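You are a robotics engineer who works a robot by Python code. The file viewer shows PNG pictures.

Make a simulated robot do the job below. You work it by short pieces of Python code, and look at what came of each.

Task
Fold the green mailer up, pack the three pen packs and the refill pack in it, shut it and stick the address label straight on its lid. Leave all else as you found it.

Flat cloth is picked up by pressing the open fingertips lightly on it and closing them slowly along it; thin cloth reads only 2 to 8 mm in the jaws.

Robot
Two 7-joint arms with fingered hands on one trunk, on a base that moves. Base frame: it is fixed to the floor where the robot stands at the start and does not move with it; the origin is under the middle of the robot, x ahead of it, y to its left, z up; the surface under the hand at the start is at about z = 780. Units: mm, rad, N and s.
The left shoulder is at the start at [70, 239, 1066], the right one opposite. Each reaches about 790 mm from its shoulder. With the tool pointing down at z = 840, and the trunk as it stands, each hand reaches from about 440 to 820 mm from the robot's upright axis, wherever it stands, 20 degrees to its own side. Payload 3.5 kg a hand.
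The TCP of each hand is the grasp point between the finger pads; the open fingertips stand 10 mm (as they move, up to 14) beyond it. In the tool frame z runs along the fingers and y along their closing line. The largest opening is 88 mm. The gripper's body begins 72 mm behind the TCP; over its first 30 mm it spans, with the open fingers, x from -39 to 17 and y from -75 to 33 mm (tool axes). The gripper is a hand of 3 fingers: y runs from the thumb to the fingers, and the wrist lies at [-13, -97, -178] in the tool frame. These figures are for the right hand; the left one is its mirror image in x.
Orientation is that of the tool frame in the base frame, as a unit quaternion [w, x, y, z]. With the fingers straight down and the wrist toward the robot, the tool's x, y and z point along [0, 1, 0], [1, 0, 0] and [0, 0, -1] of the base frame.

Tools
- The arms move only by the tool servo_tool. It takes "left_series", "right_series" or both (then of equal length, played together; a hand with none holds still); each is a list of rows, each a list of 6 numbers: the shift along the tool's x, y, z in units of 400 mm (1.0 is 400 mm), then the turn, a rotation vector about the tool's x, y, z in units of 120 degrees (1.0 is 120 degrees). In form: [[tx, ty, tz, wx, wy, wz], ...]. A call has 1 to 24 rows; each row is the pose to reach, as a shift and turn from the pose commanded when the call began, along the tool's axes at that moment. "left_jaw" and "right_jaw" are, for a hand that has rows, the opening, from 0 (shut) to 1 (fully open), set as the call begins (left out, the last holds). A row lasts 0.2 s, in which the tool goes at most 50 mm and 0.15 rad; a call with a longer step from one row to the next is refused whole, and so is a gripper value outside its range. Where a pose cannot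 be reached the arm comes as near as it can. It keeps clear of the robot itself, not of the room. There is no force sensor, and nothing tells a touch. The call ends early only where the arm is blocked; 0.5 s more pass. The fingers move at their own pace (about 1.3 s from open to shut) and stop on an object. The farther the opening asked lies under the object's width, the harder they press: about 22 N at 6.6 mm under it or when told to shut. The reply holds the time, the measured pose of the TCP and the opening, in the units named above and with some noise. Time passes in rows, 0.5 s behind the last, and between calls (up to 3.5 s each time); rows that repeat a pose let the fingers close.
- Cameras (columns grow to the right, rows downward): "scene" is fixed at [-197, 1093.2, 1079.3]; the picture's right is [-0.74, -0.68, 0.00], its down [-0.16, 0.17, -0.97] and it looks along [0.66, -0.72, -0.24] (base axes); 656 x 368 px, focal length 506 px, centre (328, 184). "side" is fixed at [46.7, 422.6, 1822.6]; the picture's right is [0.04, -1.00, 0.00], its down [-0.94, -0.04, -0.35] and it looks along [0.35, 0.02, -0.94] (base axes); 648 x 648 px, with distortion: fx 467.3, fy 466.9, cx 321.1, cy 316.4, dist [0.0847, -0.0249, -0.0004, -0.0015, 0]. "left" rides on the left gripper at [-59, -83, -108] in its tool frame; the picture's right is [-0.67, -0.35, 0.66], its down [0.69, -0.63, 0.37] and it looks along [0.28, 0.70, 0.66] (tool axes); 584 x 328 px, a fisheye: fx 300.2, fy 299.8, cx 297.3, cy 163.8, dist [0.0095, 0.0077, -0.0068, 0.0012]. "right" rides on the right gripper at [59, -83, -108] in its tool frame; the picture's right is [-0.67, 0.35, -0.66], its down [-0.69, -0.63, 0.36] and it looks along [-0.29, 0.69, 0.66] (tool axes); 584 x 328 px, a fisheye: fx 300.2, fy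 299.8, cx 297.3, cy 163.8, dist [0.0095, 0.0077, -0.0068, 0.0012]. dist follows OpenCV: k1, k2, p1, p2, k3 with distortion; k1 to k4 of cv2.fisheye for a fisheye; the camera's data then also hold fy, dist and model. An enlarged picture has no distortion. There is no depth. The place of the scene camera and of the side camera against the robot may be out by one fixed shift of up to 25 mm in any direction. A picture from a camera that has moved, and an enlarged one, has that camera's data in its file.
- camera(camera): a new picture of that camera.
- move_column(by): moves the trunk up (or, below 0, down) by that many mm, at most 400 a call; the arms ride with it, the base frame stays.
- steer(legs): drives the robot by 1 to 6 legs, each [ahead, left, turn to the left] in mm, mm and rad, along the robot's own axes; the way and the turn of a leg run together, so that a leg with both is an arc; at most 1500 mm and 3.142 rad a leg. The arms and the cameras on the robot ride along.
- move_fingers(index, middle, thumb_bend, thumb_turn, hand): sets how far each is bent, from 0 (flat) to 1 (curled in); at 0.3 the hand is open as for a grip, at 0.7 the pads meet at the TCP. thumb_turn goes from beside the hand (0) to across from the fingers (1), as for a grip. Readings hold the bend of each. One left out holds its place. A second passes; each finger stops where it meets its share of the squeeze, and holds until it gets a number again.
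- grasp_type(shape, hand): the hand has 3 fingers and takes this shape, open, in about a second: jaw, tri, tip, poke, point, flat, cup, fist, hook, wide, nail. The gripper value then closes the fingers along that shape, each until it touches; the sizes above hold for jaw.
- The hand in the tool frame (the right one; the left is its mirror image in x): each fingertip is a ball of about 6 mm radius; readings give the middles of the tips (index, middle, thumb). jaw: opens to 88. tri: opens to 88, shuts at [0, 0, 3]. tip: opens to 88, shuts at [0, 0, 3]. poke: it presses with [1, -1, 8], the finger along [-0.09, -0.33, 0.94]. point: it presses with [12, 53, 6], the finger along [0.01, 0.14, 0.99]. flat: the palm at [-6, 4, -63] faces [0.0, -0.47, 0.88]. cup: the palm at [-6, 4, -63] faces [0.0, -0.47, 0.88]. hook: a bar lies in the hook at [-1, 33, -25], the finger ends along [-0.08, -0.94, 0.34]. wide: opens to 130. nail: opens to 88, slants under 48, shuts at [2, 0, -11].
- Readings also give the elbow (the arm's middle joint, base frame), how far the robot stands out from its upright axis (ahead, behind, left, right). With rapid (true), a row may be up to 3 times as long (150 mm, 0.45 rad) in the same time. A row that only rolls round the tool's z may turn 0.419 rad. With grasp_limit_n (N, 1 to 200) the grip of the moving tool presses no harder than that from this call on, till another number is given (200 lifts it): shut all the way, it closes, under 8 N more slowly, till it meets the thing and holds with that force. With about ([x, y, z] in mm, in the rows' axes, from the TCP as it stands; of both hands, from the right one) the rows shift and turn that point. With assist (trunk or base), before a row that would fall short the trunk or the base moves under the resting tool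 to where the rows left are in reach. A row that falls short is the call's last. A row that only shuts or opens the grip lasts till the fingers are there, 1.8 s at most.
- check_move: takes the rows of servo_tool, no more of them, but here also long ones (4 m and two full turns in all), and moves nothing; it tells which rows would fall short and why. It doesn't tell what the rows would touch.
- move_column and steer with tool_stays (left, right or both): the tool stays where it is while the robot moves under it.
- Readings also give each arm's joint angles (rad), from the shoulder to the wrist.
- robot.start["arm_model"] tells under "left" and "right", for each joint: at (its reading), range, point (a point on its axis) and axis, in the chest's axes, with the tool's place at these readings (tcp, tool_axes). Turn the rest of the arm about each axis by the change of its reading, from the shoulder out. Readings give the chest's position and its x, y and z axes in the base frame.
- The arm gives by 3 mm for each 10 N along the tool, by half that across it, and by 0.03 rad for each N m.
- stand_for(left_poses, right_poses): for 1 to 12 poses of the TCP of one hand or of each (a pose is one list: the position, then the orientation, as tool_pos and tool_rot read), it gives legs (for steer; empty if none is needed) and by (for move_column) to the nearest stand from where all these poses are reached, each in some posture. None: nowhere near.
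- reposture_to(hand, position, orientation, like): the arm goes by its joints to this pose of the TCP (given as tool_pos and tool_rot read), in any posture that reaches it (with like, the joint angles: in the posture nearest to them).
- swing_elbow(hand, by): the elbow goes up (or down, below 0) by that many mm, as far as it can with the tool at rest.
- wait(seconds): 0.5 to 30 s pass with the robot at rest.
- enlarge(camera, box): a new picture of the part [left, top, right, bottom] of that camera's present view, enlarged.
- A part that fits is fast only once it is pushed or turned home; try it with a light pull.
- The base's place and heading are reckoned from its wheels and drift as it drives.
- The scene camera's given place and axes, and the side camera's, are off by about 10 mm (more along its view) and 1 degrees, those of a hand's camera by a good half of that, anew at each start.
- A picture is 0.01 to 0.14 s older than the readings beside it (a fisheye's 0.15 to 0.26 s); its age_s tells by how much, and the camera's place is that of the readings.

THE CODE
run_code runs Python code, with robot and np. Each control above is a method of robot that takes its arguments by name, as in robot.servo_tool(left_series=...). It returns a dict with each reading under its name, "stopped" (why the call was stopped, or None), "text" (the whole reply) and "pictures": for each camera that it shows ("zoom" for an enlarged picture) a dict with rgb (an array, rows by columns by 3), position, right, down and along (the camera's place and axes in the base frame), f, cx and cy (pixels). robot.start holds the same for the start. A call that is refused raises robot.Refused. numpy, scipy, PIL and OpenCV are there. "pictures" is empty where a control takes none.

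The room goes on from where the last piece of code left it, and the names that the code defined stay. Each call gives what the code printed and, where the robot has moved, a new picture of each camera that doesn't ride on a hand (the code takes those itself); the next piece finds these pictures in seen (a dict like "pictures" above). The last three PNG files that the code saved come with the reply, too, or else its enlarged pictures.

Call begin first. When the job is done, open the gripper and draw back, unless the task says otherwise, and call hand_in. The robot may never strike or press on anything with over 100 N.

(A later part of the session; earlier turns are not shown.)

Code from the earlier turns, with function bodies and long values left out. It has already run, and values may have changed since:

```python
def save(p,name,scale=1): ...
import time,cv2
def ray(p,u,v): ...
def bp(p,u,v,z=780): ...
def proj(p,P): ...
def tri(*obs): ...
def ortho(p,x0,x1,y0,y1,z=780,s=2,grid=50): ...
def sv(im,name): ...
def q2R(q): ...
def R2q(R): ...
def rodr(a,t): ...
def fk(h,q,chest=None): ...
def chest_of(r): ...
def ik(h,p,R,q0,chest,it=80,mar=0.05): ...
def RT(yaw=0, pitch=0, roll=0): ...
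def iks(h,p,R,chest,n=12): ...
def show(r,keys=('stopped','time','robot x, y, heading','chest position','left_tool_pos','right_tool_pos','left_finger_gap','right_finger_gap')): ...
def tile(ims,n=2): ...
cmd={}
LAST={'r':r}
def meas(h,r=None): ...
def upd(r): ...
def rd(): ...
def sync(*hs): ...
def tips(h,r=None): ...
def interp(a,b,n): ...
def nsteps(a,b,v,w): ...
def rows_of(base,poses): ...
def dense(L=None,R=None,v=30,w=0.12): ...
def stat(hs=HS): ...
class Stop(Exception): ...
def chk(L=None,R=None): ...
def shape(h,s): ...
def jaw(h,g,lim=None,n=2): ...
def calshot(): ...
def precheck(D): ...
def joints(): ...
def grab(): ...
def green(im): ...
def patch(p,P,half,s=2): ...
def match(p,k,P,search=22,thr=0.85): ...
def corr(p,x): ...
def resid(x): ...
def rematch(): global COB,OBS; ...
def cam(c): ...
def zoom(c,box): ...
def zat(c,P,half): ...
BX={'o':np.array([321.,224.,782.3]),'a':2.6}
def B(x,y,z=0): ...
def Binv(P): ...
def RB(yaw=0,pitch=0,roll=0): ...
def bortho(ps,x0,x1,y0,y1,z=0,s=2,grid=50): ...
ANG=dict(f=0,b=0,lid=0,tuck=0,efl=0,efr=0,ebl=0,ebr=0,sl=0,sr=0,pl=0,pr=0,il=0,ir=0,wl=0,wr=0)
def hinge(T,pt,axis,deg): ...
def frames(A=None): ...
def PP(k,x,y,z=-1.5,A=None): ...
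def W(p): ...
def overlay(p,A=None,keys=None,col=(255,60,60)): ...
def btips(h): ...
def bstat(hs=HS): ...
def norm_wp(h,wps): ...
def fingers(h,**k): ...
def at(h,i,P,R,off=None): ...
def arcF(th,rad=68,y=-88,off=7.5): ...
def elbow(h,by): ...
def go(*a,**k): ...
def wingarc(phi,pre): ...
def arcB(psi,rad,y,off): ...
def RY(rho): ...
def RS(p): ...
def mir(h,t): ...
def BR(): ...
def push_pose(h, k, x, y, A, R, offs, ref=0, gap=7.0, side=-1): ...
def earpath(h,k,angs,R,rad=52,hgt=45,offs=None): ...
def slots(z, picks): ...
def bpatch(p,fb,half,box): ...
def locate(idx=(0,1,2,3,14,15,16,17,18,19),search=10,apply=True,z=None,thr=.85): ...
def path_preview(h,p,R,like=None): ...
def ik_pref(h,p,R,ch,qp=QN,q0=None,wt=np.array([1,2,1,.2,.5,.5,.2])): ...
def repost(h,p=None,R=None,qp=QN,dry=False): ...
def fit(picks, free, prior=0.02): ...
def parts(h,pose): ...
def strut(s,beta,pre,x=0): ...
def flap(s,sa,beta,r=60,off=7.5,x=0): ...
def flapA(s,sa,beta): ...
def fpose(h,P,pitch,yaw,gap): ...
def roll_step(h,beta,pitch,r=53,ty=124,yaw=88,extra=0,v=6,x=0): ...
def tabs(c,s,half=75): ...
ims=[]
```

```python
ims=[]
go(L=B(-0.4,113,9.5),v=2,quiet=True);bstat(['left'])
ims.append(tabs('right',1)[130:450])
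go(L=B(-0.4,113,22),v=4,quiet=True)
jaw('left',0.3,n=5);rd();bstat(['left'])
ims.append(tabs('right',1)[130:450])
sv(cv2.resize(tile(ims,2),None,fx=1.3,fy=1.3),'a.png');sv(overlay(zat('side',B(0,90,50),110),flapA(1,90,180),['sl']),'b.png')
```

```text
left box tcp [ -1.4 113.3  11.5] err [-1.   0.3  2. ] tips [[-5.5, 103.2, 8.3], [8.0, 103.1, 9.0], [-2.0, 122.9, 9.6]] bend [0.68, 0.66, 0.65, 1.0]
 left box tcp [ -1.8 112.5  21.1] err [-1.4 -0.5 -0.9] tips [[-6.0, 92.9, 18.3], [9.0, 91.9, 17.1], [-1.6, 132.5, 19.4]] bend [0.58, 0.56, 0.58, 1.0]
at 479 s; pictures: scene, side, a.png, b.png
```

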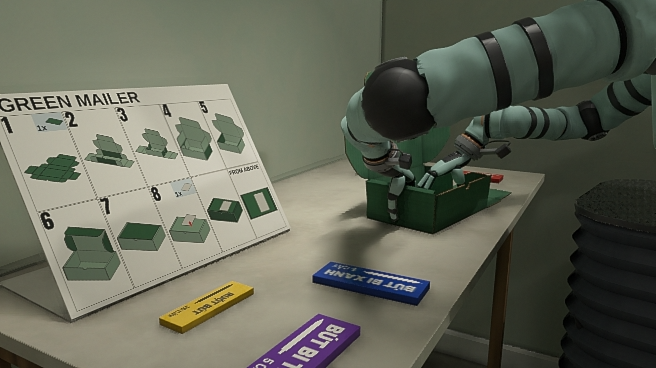

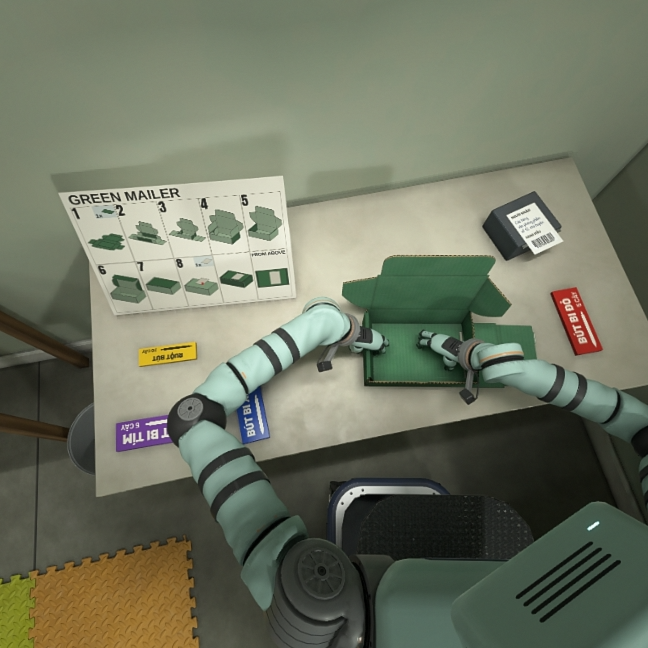

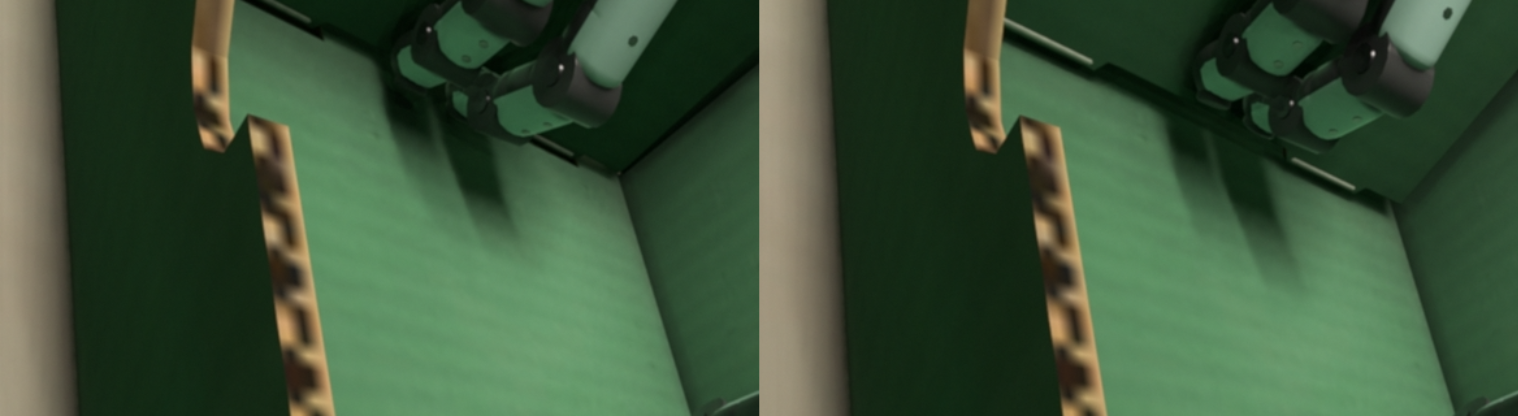

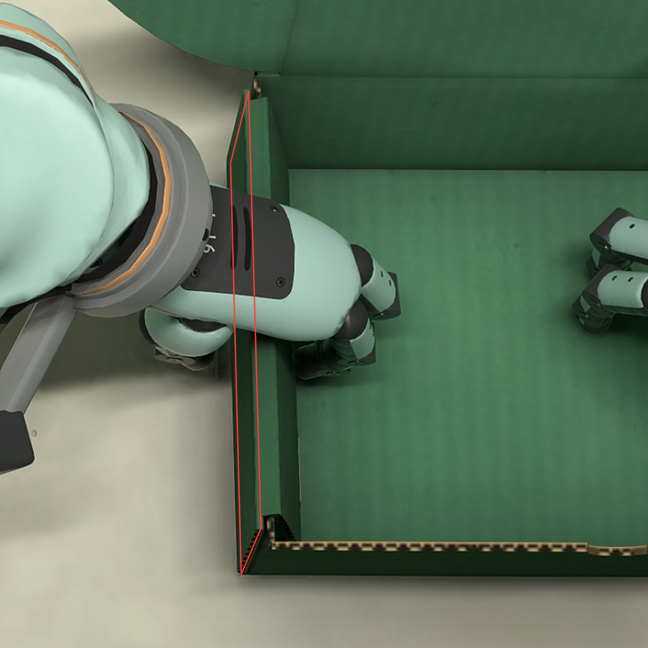

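```python
jaw('left',0.1,n=5);rd();bstat(['left'])
go(R=[B(-8,-42,60),B(-15,-42,115)],v=20,quiet=True)
go(R=[(B(-70,-20,130),RB(45,10)),(B(-95,20,100),RB(35,25))],v=20,quiet=True);joints()
zr=zat('right',B(-70,112,70),35)
sv(tile([overlay(zr,flapA(1,90,180),['sl','pl','il','efl']),cam('right')['rgb']]),'a.png')
zc=zat('scene',B(-70,112,70),30);save(zc,'b.png',1.5)
zs=zat('side',B(-70,112,70),40);sv(tile([zs['rgb'],overlay(zs,flapA(1,90,180),['sl','pl','il'])]),'c.png')
```

```text
left box tcp [ -1.4 114.2  21.7] err [-1.   1.2 -0.3] tips [[-6.6, 103.8, 19.7], [8.4, 103.7, 19.4], [-2.7, 120.4, 20.7]] bend [0.68, 0.67, 0.67, 1.0]
  left [1.089, 0.948, -1.14, 1.639, 2.025, -1.042, -0.571] elbow [129.7, 630.4, 1044.1]
  right [0.723, 0.522, -1.051, 2.339, 0.407, -1.566, 1.381] elbow [115.7, -135.5, 909.8]
at 486 s; pictures: scene, side, a.png, b.png, c.png
```

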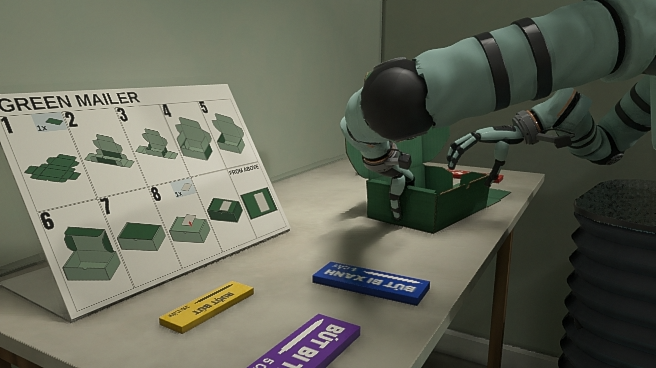

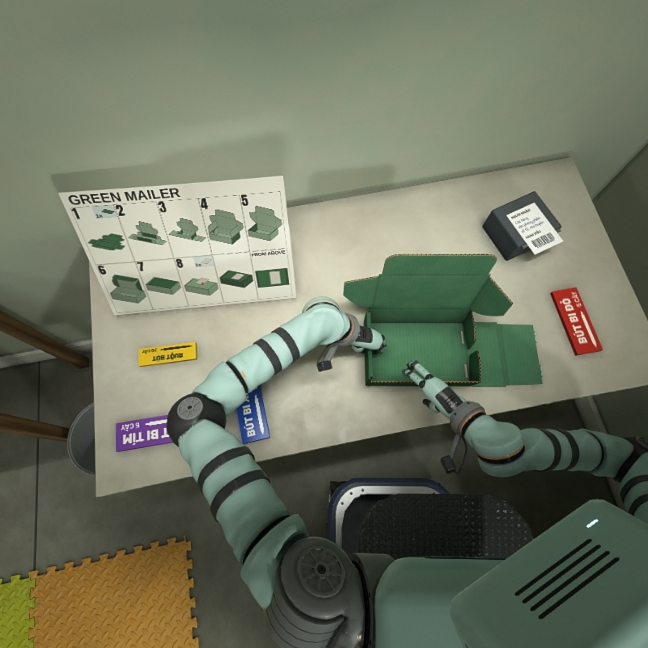

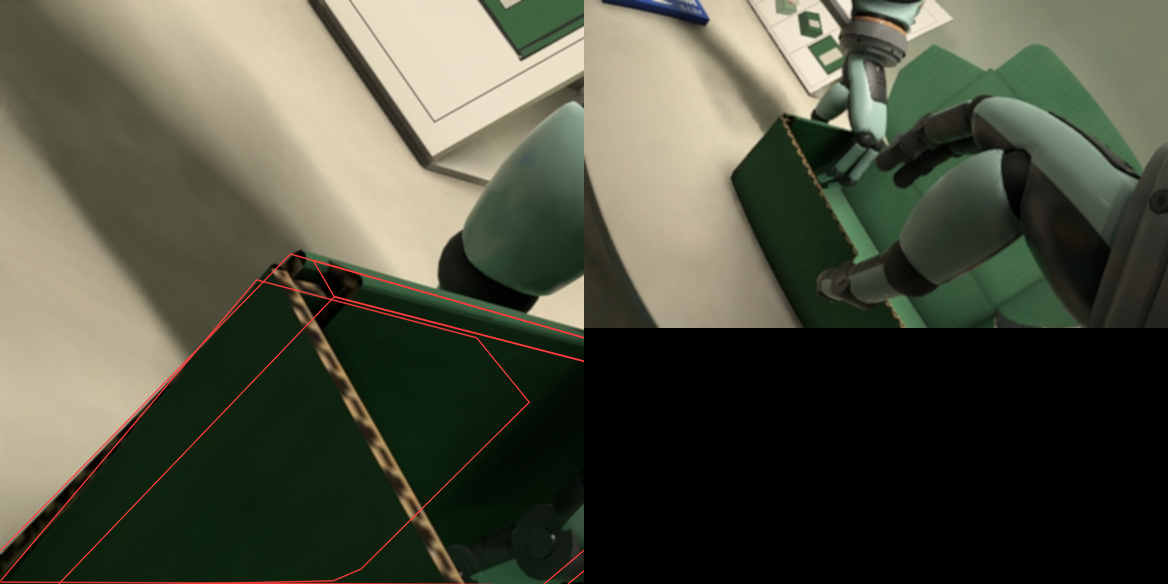

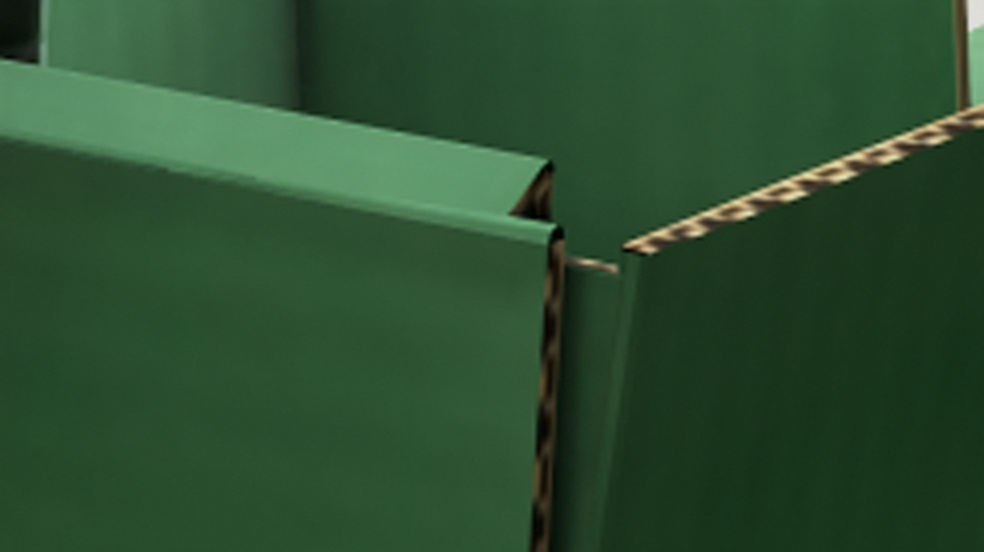

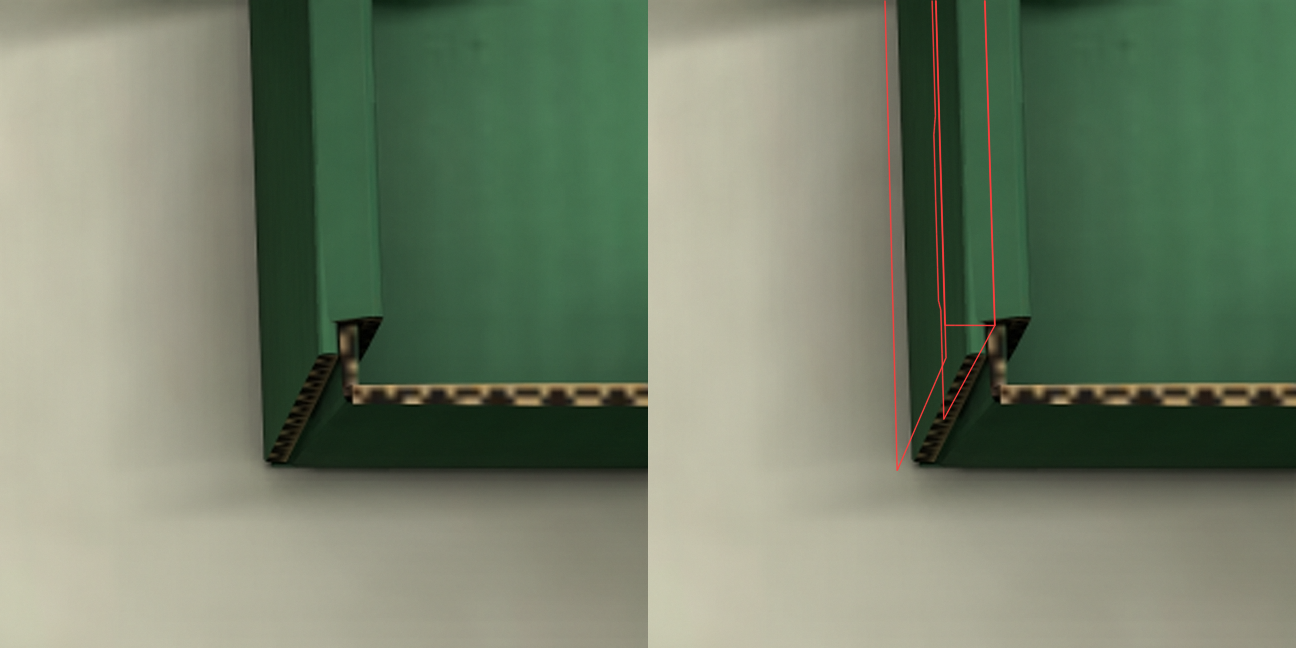

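```python
BX['o']=B(0.3,-2.8,0)
go(R=[(B(-80,20,135),RB(32,25))],v=20,quiet=True)
r=shape('right','poke');r=upd(robot.wait(seconds=2));PKR=np.array(r['right_fingertips'][0]);print(r['right_fingertips'])
jaw('left',0.115,n=4)
Rr=RB(32,25)
go(R=[at('right',0,B(-56,110.5,105),Rr,PKR),at('right',0,B(-56,110.5,90),Rr,PKR)],v=12,quiet=True);bstat()
sv(tile([zat('scene',B(-50,112,80),60)['rgb'],cam('right')['rgb'],cam('left')['rgb']]),'a.png');save(zat('side',B(-50,112,80),60),'b.png')
```

```text
[[2.0, 1.6, 2.7], [-7.0, -3.3, -37.8], [4.8, -1.6, -33.7]]
 left box tcp [ -0.6 115.8  21.7] err [ 0.1 -0.  -0.3] tips [[-4.1, 101.9, 19.1], [8.8, 103.3, 17.9], [-1.3, 125.8, 18.3]] bend [0.64, 0.63, 0.67, 1.0]
 right box tcp [-57.  108.2  90. ] err [ 0.2  0.8 -1.8] tips [[-55.8, 111.3, 88.2], [-69.1, 92.3, 123.0], [-72.7, 104.0, 119.9]] bend [0.71, 0.93, 1.0, 1.0]
at 494 s; pictures: scene, side, a.png, b.png
```

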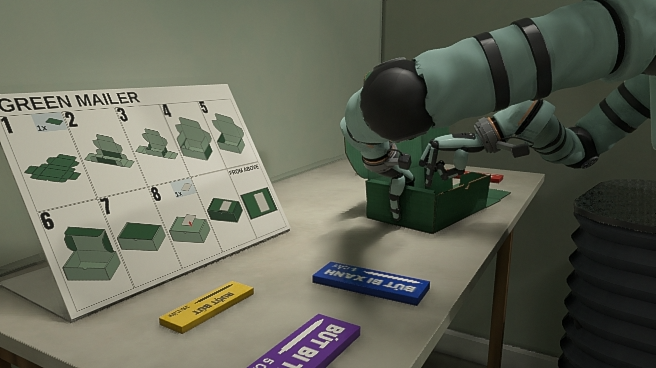

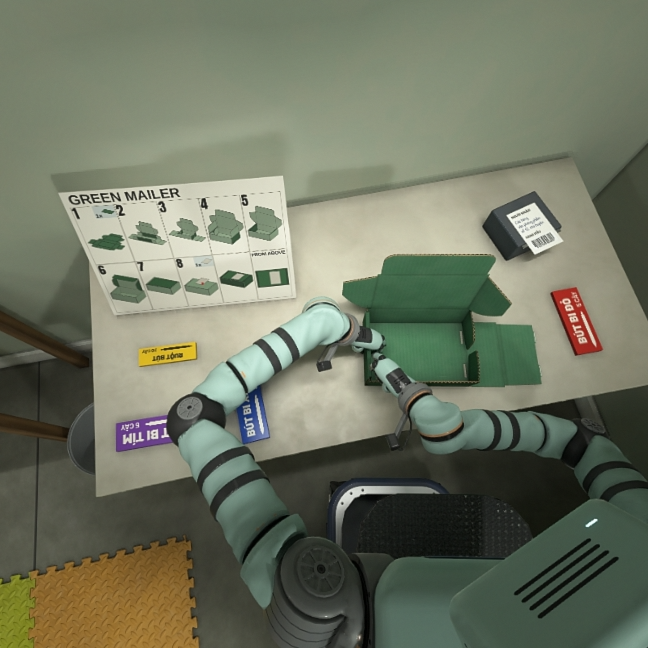

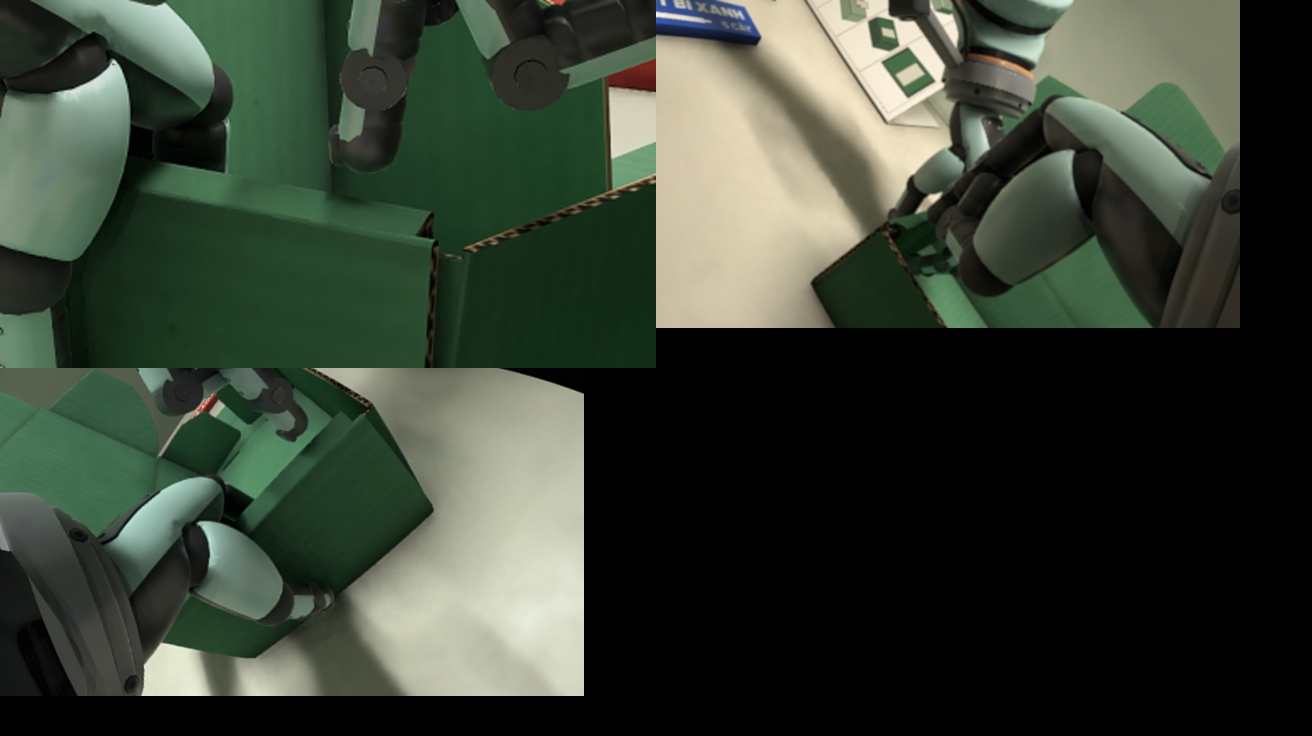

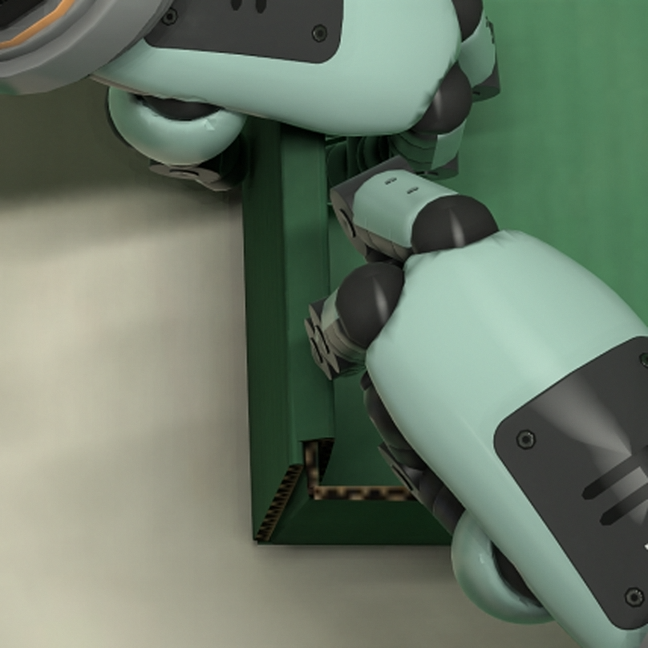

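```python
ims=[]
for z in (82,78,74):
    go(R=at('right',0,B(-56,110.3,z),Rr,PKR),v=3,quiet=True);bstat(['right'])
    ims.append(zat('scene',B(-55,112,75),40)['rgb'])
bstat(['left'])
ims.append(zat('right',B(-30,109,5),60)['rgb'][100:480])
sv(tile(ims),'a.png')
```

```text
right box tcp [-57.6 107.2  85. ] err [-0.5 -0.   1.2] tips [[-55.5, 110.4, 83.1], [-69.8, 91.5, 119.7], [-73.4, 103.0, 114.9]] bend [0.7, 0.93, 1.0, 1.0]
 right box tcp [-57.  106.8  84.6] err [ 0.1 -0.4  4.8] tips [[-56.3, 109.7, 82.1], [-69.2, 90.9, 119.2], [-73.5, 102.1, 115.0]] bend [0.7, 0.93, 1.0, 1.0]
 right box tcp [-57.  107.1  82.1] err [ 0.1 -0.1  6.3] tips [[-56.3, 110.0, 79.6], [-69.4, 91.1, 116.6], [-73.6, 102.3, 112.4]] bend [0.7, 0.93, 1.0, 1.0]
 left box tcp [ -1.  115.7  21.8] err [-0.3 -0.1 -0.2] tips [[-6.0, 104.8, 19.0], [9.1, 105.8, 18.7], [-2.1, 126.0, 18.8]] bend [0.65, 0.66, 0.68, 1.0]
at 497 s; pictures: scene, side, a.png
```

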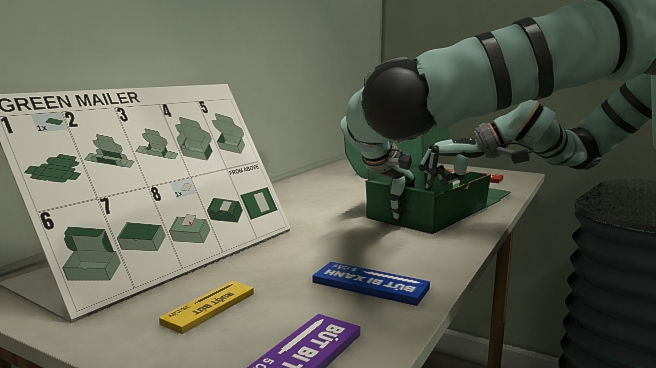

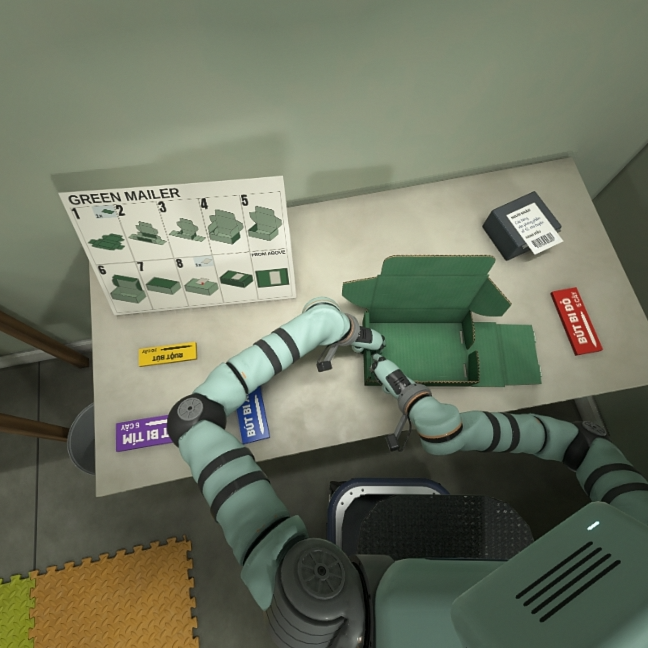

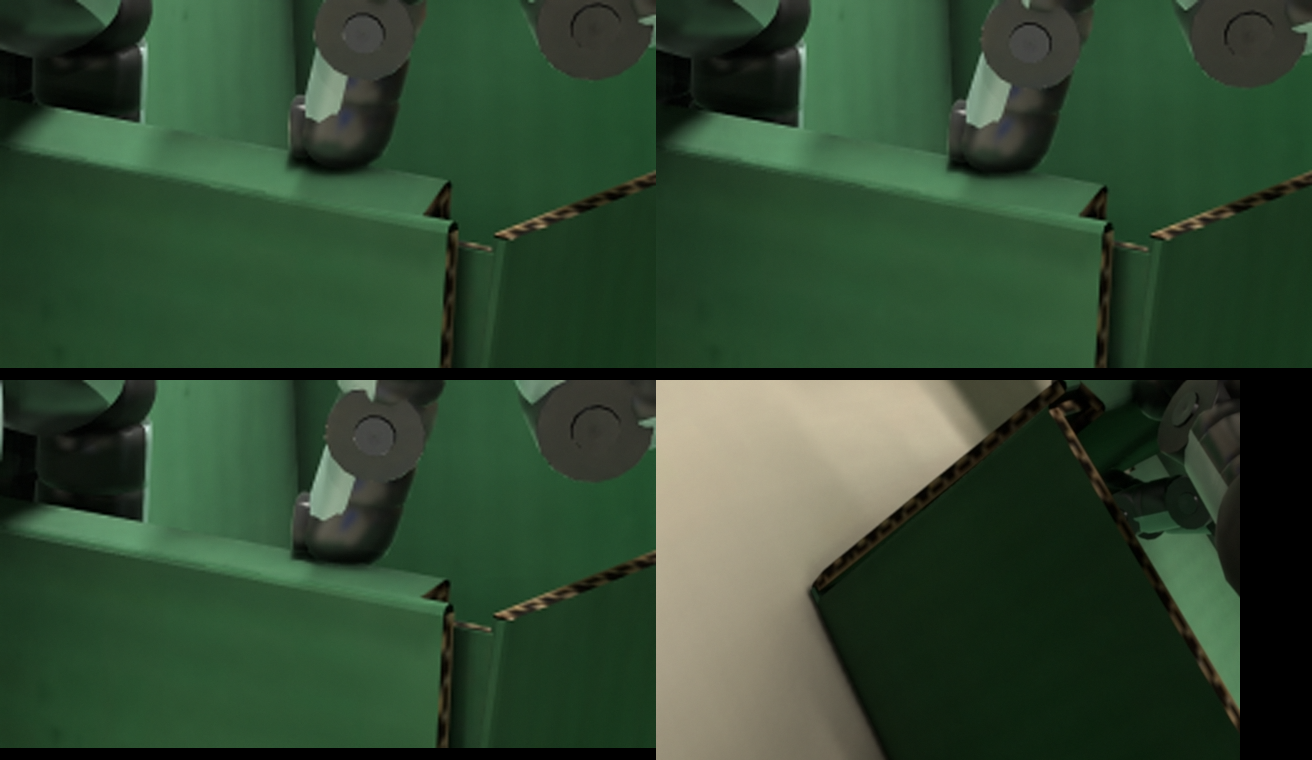

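```python
ims=[]
go(R=at('right',0,B(-56,110.3,71),Rr,PKR),v=2,quiet=True);bstat(['right']);ims.append(zat('scene',B(-55,112,75),40)['rgb'])
go(R=at('right',0,B(-56,110.3,95),Rr,PKR),v=8,quiet=True);ims.append(zat('scene',B(-55,112,75),40)['rgb'])
go(R=[at('right',0,B(-50,60,125),RB(50,10),PKR),at('right',0,B(0,-10,110),RB(62,5),PKR)],v=20,quiet=True)
ims.append(tabs('right',1)[130:450])
jaw('left',0.3,n=5);rd();bstat(['left'])
ims.append(tabs('right',1)[130:450])
sv(tile(ims),'a.png');sv(overlay(zat('side',B(0,90,50),110),flapA(1,90,180),['sl']),'b.png')
```

```text
right box tcp [-58.3 107.9  82.7] err [-1.1  0.7  9.9] tips [[-57.3, 110.8, 80.7], [-70.8, 91.9, 117.1], [-75.4, 102.9, 112.1]] bend [0.7, 0.93, 1.0, 1.0]
 left box tcp [ -1.9 116.6  21.7] err [-1.2  0.8 -0.3] tips [[-6.2, 97.4, 18.0], [7.9, 96.9, 19.5], [-2.6, 137.1, 19.6]] bend [0.58, 0.58, 0.58, 1.0]
at 504 s; pictures: scene, side, a.png, b.png
```

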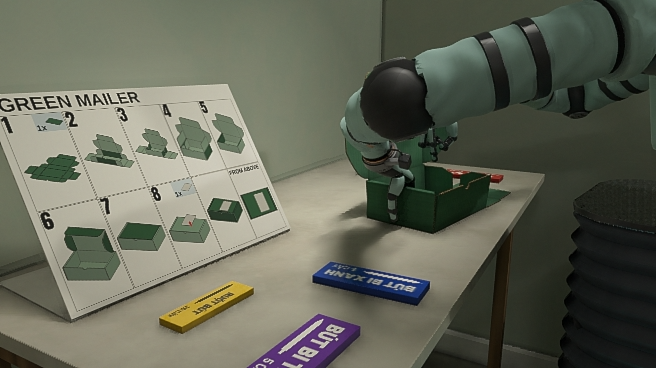

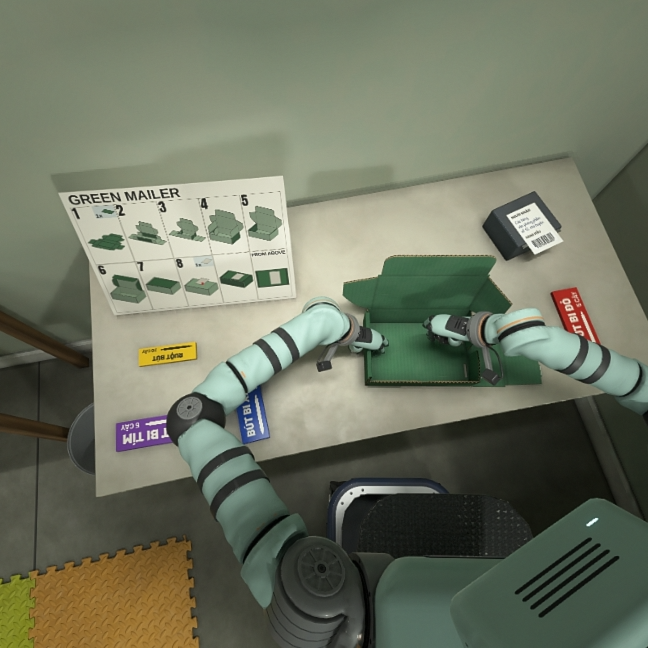

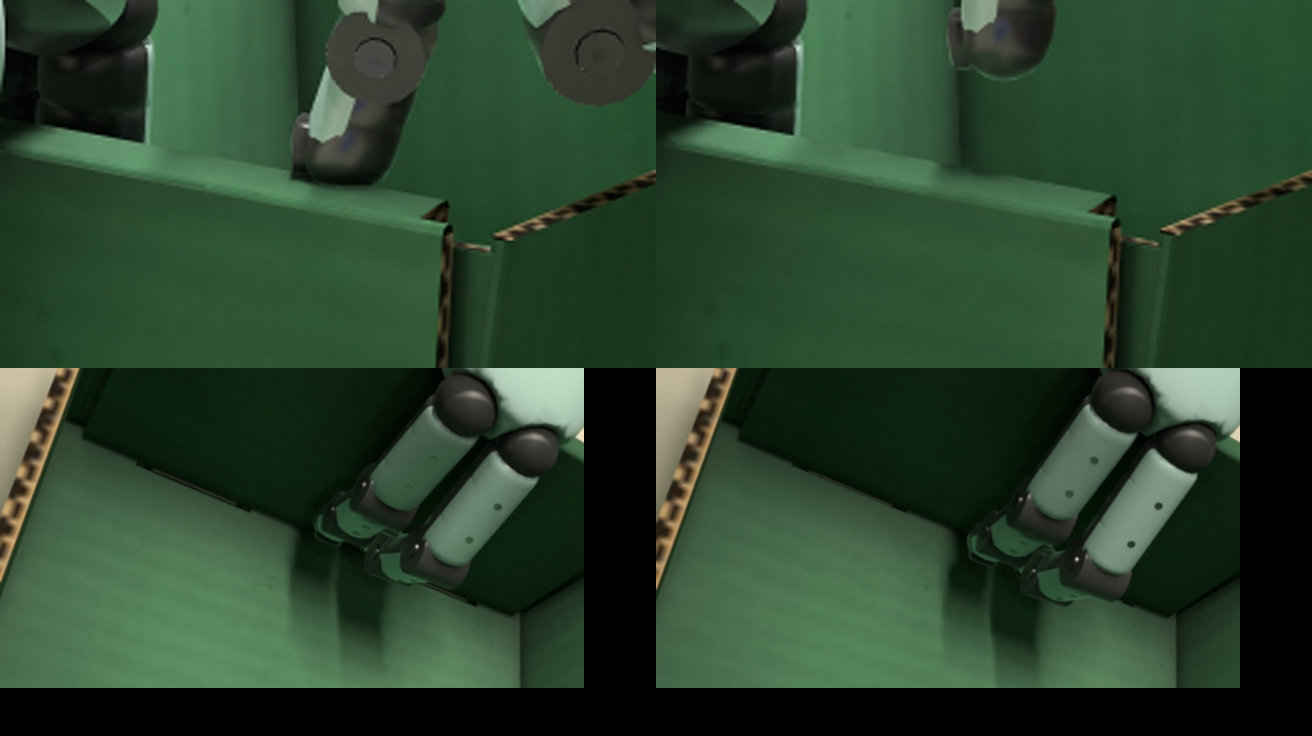

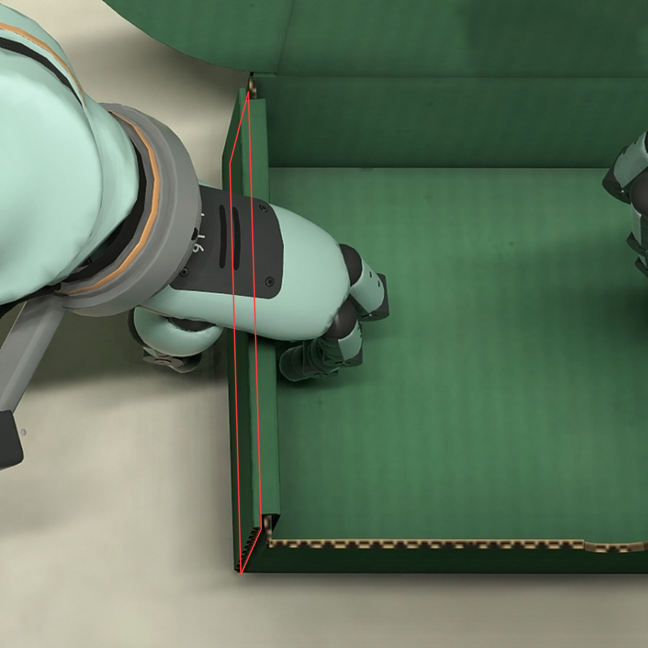

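```python
ANG.update(flapA(1,90,180));ANG.update(efl=90,ebl=90,b=85,f=85)
go(R=[at('right',0,B(-20,-110,150),RB(35,40),PKR),at('right',0,B(0,-128,156),RB(10,65),PKR)],v=25,quiet=True)
jaw('left',0.5,n=3)
go(L=[B(0,113,105)],v=15,quiet=True)
go(L=[(B(-8,42,110),RB(-45))],lj=0.72,v=20,quiet=True)
zs=zat('side',B(20,-60,60),260);locate(z=zs,idx=(2,3,14,15,18,19))
go(L=[B(-8,42,30)],v=20,quiet=True);go(L=[B(-8,42,3)],v=12,quiet=True);bstat();joints()
sv(overlay(zs),'a.png');sv(tile([overlay(cam('right')),overlay(cam('left'))]),'b.png')
```

```text
LOW ELBOW right [-107.9, -59.2, 829.1]
LOW ELBOW right [-104.7, -61.9, 827.9]
LOW ELBOW right [-104.7, -61.9, 827.9]
LOW ELBOW right [-104.7, -61.9, 827.9]
locate failed 1
LOW ELBOW right [-107.2, -60.4, 829.1]
LOW ELBOW right [-107.0, -63.6, 830.2]
 left box tcp [-8.6 41.4  9.9] err [-0.6 -0.6  6.9] tips [[15.1, 12.0, 5.5], [24.1, 21.2, 8.0], [-35.9, 68.8, 7.6]] bend [0.41, 0.42, 0.41, 0.99]
 right box tcp [  -3.7 -129.9  155. ] err [-1.   0.6 -0.7] tips [[-1.7, -127.7, 154.6], [-38.6, -142.9, 169.5], [-37.0, -130.8, 167.2]] bend [0.71, 0.93, 1.0, 1.0]
  left [1.147, 0.824, -1.312, 1.88, 1.007, -0.983, 0.972] elbow [155.7, 596.1, 1035.4]
  right [-0.033, 0.082, -0.321, 2.222, -0.497, -0.328, 0.63] elbow [-107.0, -63.6, 830.2]
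at 513 s; pictures: scene, side, a.png, b.png
```

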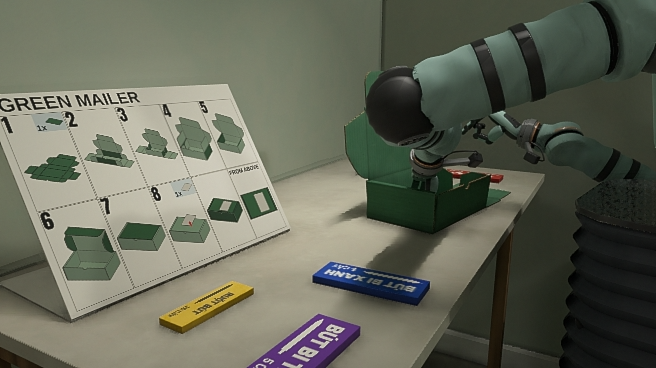

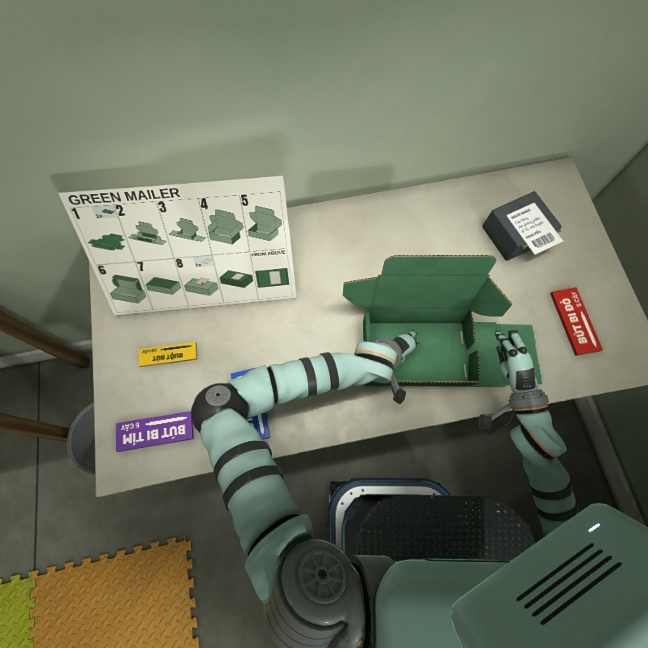

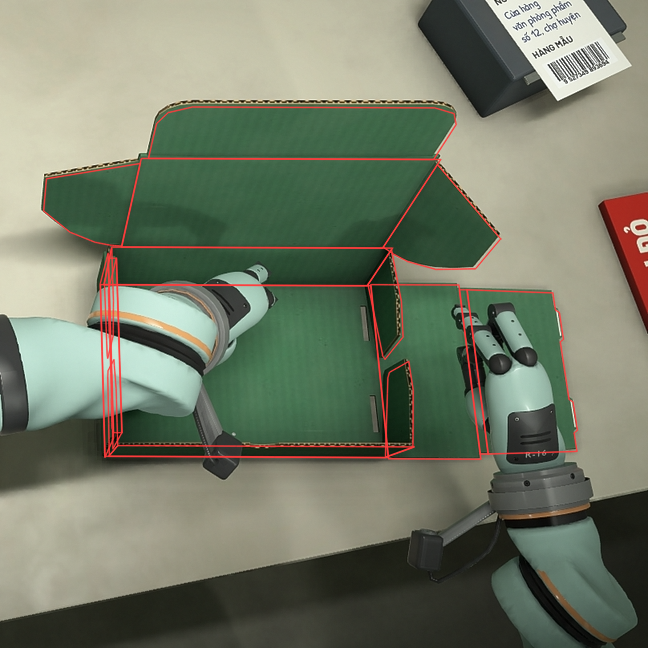

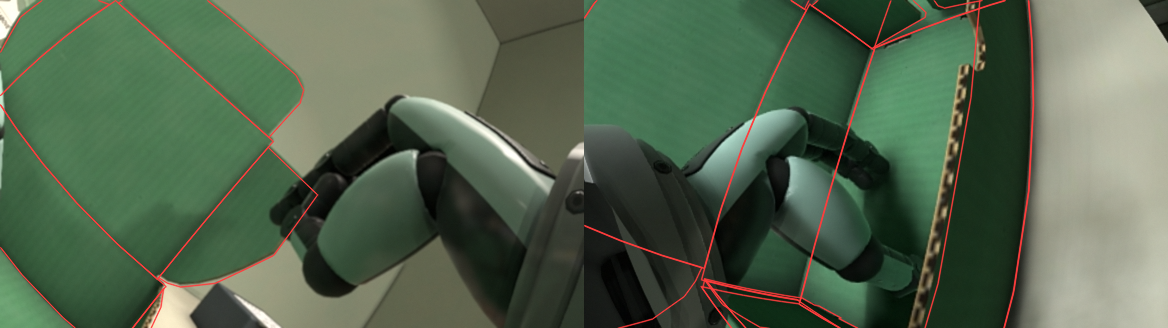

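```python
elbow('right',170)
Rr=RB(10,65)
go(R=[at('right',0,B(40,-132,150),Rr,PKR),at('right',0,B(70,-138,148),Rr,PKR),at('right',0,B(118,-141,146),Rr,PKR)],v=10,quiet=True);bstat();joints()
z1=zat('side',B(50,-60,90),220)
go(R=[at('right',0,B(70,-138,148),Rr,PKR),at('right',0,B(10,-132,150),Rr,PKR)],v=15,quiet=True)
z2=zat('side',B(50,-60,90),220)
sv(tile([overlay(z1,keys=['floor','b','lid','wr']),overlay(z2,keys=['floor','b','lid','wr'])]),'a.png')
```

```text
elbow right [122.8, -241.3, 993.3] [0.829, 0.972, -1.358, 2.264, -0.496, -1.66, 2.286] None
 left box tcp [-8.4 40.6  9.5] err [-0.4 -1.4  6.5] tips [[12.7, 11.7, 6.2], [24.0, 22.3, 6.9], [-35.8, 67.5, 7.5]] bend [0.43, 0.43, 0.43, 0.99]
 right box tcp [ 114.9 -144.5  146. ] err [-0.4 -1.   0.3] tips [[116.9, -142.0, 146.0], [80.0, -157.6, 160.5], [81.6, -145.5, 158.2]] bend [0.71, 0.93, 1.0, 1.0]
  left [1.145, 0.826, -1.311, 1.881, 1.004, -0.983, 0.974] elbow [155.3, 595.9, 1034.8]
  right [1.011, 0.929, -1.347, 1.868, -0.503, -1.37, 2.419] elbow [157.0, -216.1, 1020.4]
at 522 s; pictures: scene, side, a.png
```

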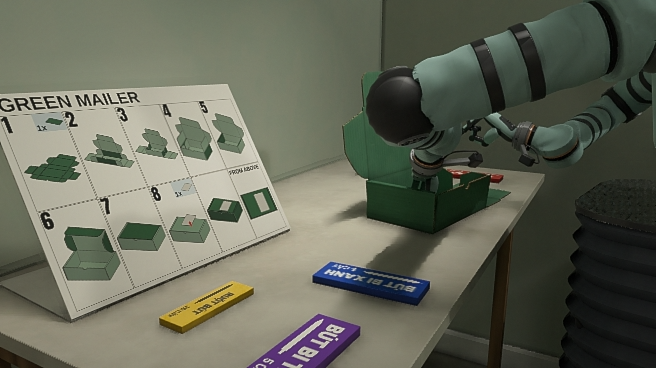

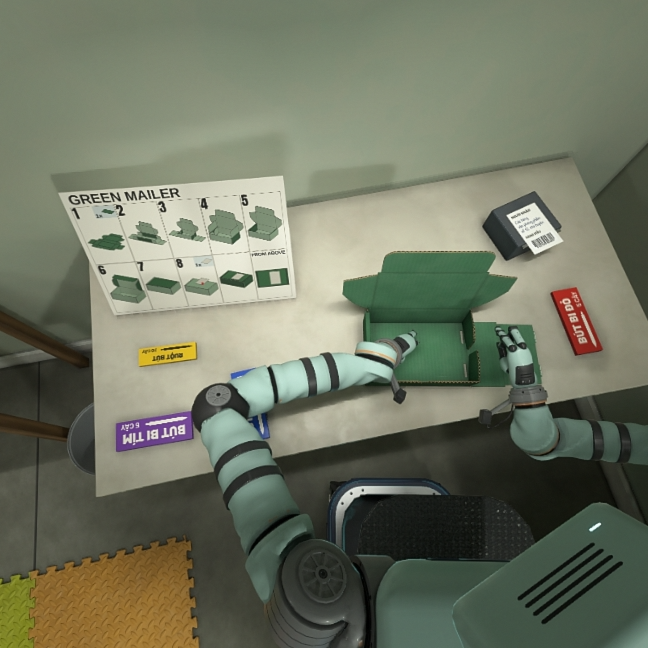

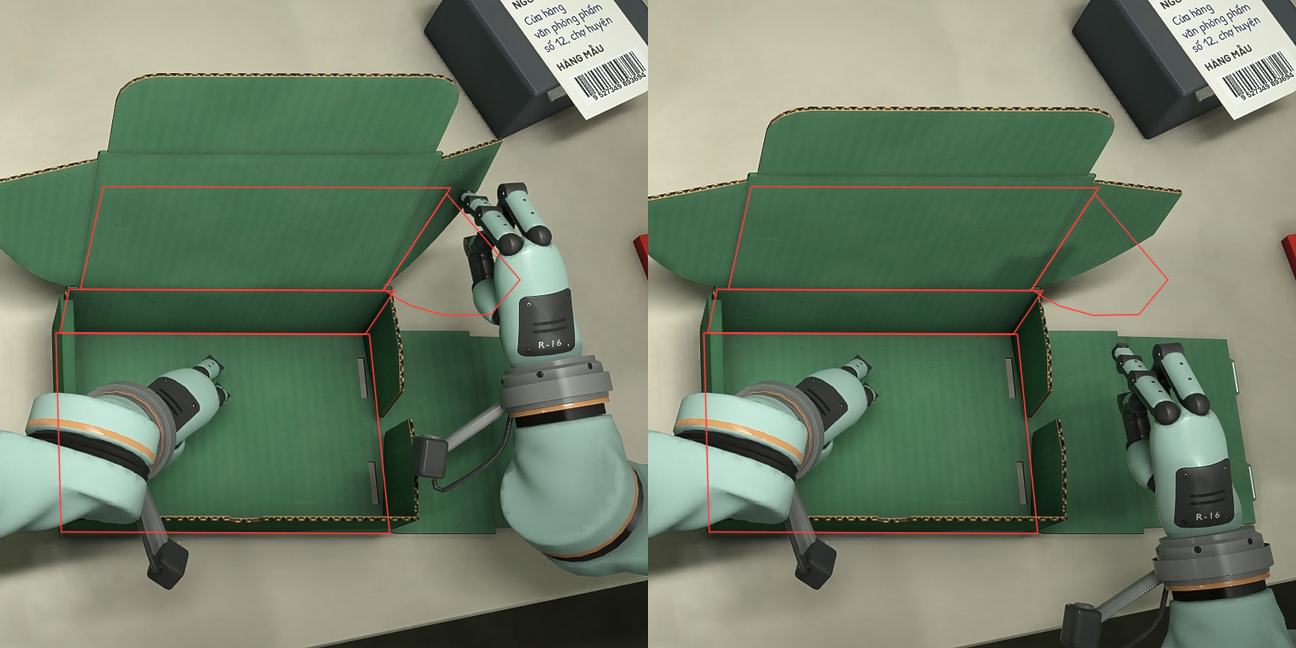

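```python
fit([(z2,'lid',293.8,105,101,173),(z2,'lid',293.8,-105,446,175),(z2,'wr',263.5,-170.3,533,190),(z2,'ebr',131.3,-182.5,404,390),(z2,'efr',-131.3,-182.5,412,420),(z2,'floor',-74.3,-116,390,533),(z2,'floor',-74.3,116,60,533),(z2,'f',-149.3,-113,416,520)],['lid','wr','ebr','efr','f','X','Y'])
Rr=RB(85,22)
go(R=[at('right',0,B(0,-170,130),RB(45,40),PKR),at('right',0,B(25,-160,90),Rr,PKR),at('right',0,B(25,-140,52),Rr,PKR)],v=20,quiet=True);joints()
def ep(k,a): 
    f=1 if k[1]=='b' else -1
    return push_pose('right',k,f*(74.3+50),-(112.7+52),{k:a},Rr,[PKR],gap=7)
go(R=[ep('ebr',a) for a in (80,92,104,114,124,131,120,100,80,62)],v=10,quiet=True)
go(R=[ep('efr',a) for a in (62,78,92,104,114,124,132,120,100,80,62)],v=10,quiet=True)
go(R=[at('right',0,B(0,-200,110),RB(88,10),PKR)],v=20,quiet=True)
z2=zat('side',B(0,-60,50),200);sv(overlay(z2,{'ebr':90,'efr':90},keys=['floor','b','f','ebr','efr','sr','ir']),'a.png');joints()
```

```text
{'lid': np.float64(-3.4), 'wr': np.float64(-7.5), 'ebr': np.float64(86.6), 'efr': np.float64(83.8), 'f': np.float64(85.2), 'X': np.float64(340.3), 'Y': np.float64(224.7)} res [-0.   0.2  0.4 -0.3 -0.3  0.1  0.1  1.9 -0.   0.4 -1.4 -0.5 -0.2 -1.6  1.5 -0.4]
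  left [1.147, 0.827, -1.309, 1.887, 1.004, -0.984, 0.976] elbow [152.1, 596.2, 1034.8]
  right [0.956, 0.995, -0.986, 1.515, -1.159, 0.96, 1.581] elbow [146.8, -236.2, 1031.9]
  left [1.147, 0.827, -1.309, 1.887, 1.004, -0.984, 0.976] elbow [155.6, 597.7, 1036.6]
  right [1.101, 1.239, -1.052, 1.698, -1.257, 1.103, 1.707] elbow [135.7, -274.7, 1100.2]
at 538 s; pictures: scene, side, a.png
```

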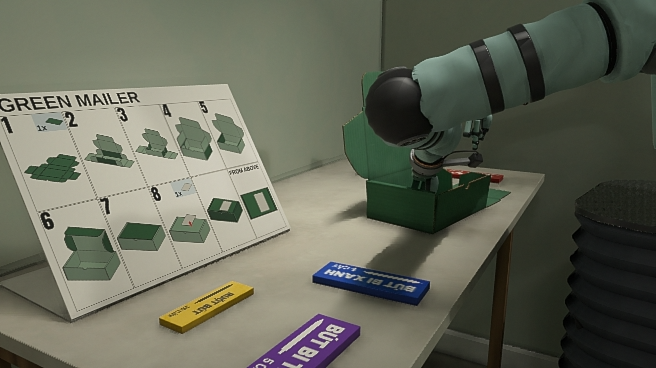

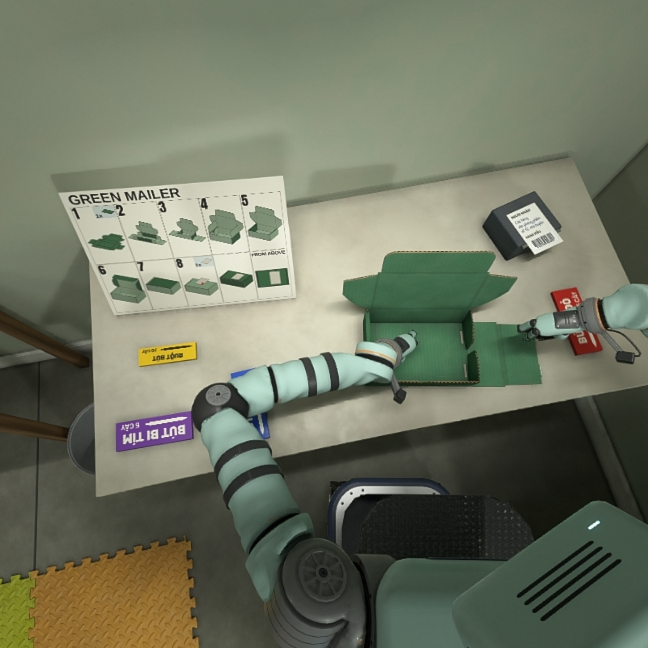

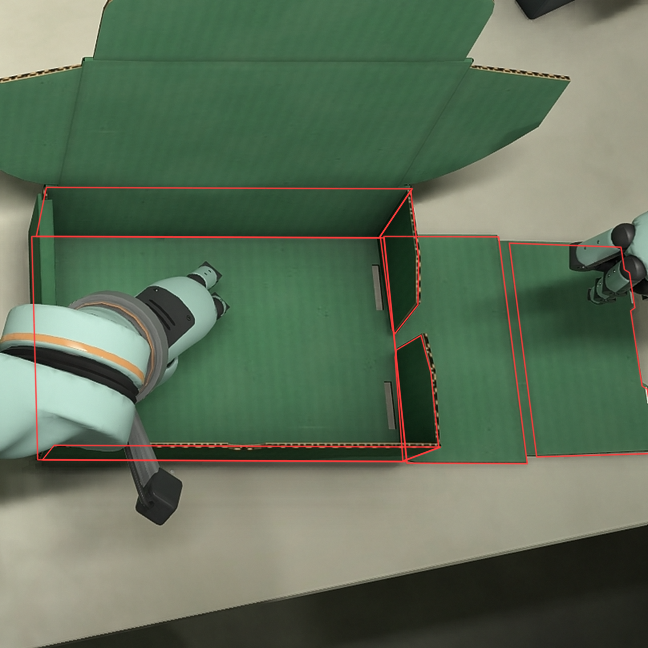

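```python
ANG.update(ebr=89,efr=87)
shape('right','nail');jaw('right',0.35,n=6);r=fingers('right',index=0.0,middle=0.0);r=upd(robot.wait(seconds=6));print(r['right_fingertips'],r['right_bend'])
TH=np.array(r['right_fingertips'][2]);Rr=RB(90,10)
go(R=[at('right',2,B(0,-290,50),Rr,TH)],v=20,quiet=True)
locate(idx=(2,3,14,15,18,19))
for z in (10,5,3):
    go(R=at('right',2,B(0,-286,z),Rr,TH),v=10,quiet=True);bstat(['right'])
joints()
go(R=at('right',2,B(0,-268,2.5),Rr,TH),v=4,quiet=True);bstat(['right'])
ims=[overlay(cam('right'),keys=['sr','ir','floor'])]
go(R=[at('right',2,strut(-1,b,8),Rr,TH) for b in (3,7,12,18,24,30)],v=8,quiet=True);bstat(['right'])
ims.append(overlay(cam('right'),flapA(-1,0,27),keys=['sr','ir','floor']))
sv(tile(ims),'a.png')
```

```text
[[9.0, 79.7, -19.8], [-9.0, 89.4, -16.0], [0.9, -22.0, -10.5]] [0.0, 0.0, 0.38, 1.0]
locate 2 [341.25, 224.99, 2.5] max res 0.05
 right box tcp [   2.  -262.8    1.7] err [ 1.  -0.3 -1.8] tips [[-6.6, -186.0, 35.4], [11.1, -177.6, 33.1], [1.0, -286.3, 8.2]] bend [0.0, 0.0, 0.38, 1.0]
 right box tcp [   1.3 -263.2   -1.7] err [ 0.3 -0.7 -0.2] tips [[-7.4, -186.4, 32.0], [10.4, -178.0, 29.7], [0.3, -286.7, 4.8]] bend [0.0, 0.0, 0.38, 1.0]
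 right box tcp [   1.2 -262.1   -2.8] err [0.3 0.4 0.7] tips [[-7.4, -185.3, 30.9], [10.3, -176.9, 28.6], [-0.1, -285.8, 5.8]] bend [0.0, 0.0, 0.38, 1.0]
  left [1.147, 0.827, -1.309, 1.887, 1.004, -0.984, 0.976] elbow [157.5, 599.7, 1035.0]
  right [0.916, 1.133, -1.082, 1.4, -1.196, 1.157, 1.276] elbow [124.4, -263.8, 1048.6]
 right box tcp [   2.4 -246.8   -1.8] err [ 1.4 -2.3  2.2] tips [[-6.0, -169.9, 31.6], [11.7, -161.5, 29.3], [0.8, -274.8, 4.8]] bend [0.0, 0.0, 0.38, 1.0]
 right box tcp [   1.  -237.8   34.5] err [ 0.  -3.1  0.2] tips [[-7.5, -160.9, 68.0], [10.2, -152.5, 65.8], [0.6, -265.7, 40.8]] bend [0.0, 0.0, 0.38, 1.0]
at 555 s; pictures: scene, side, a.png
```

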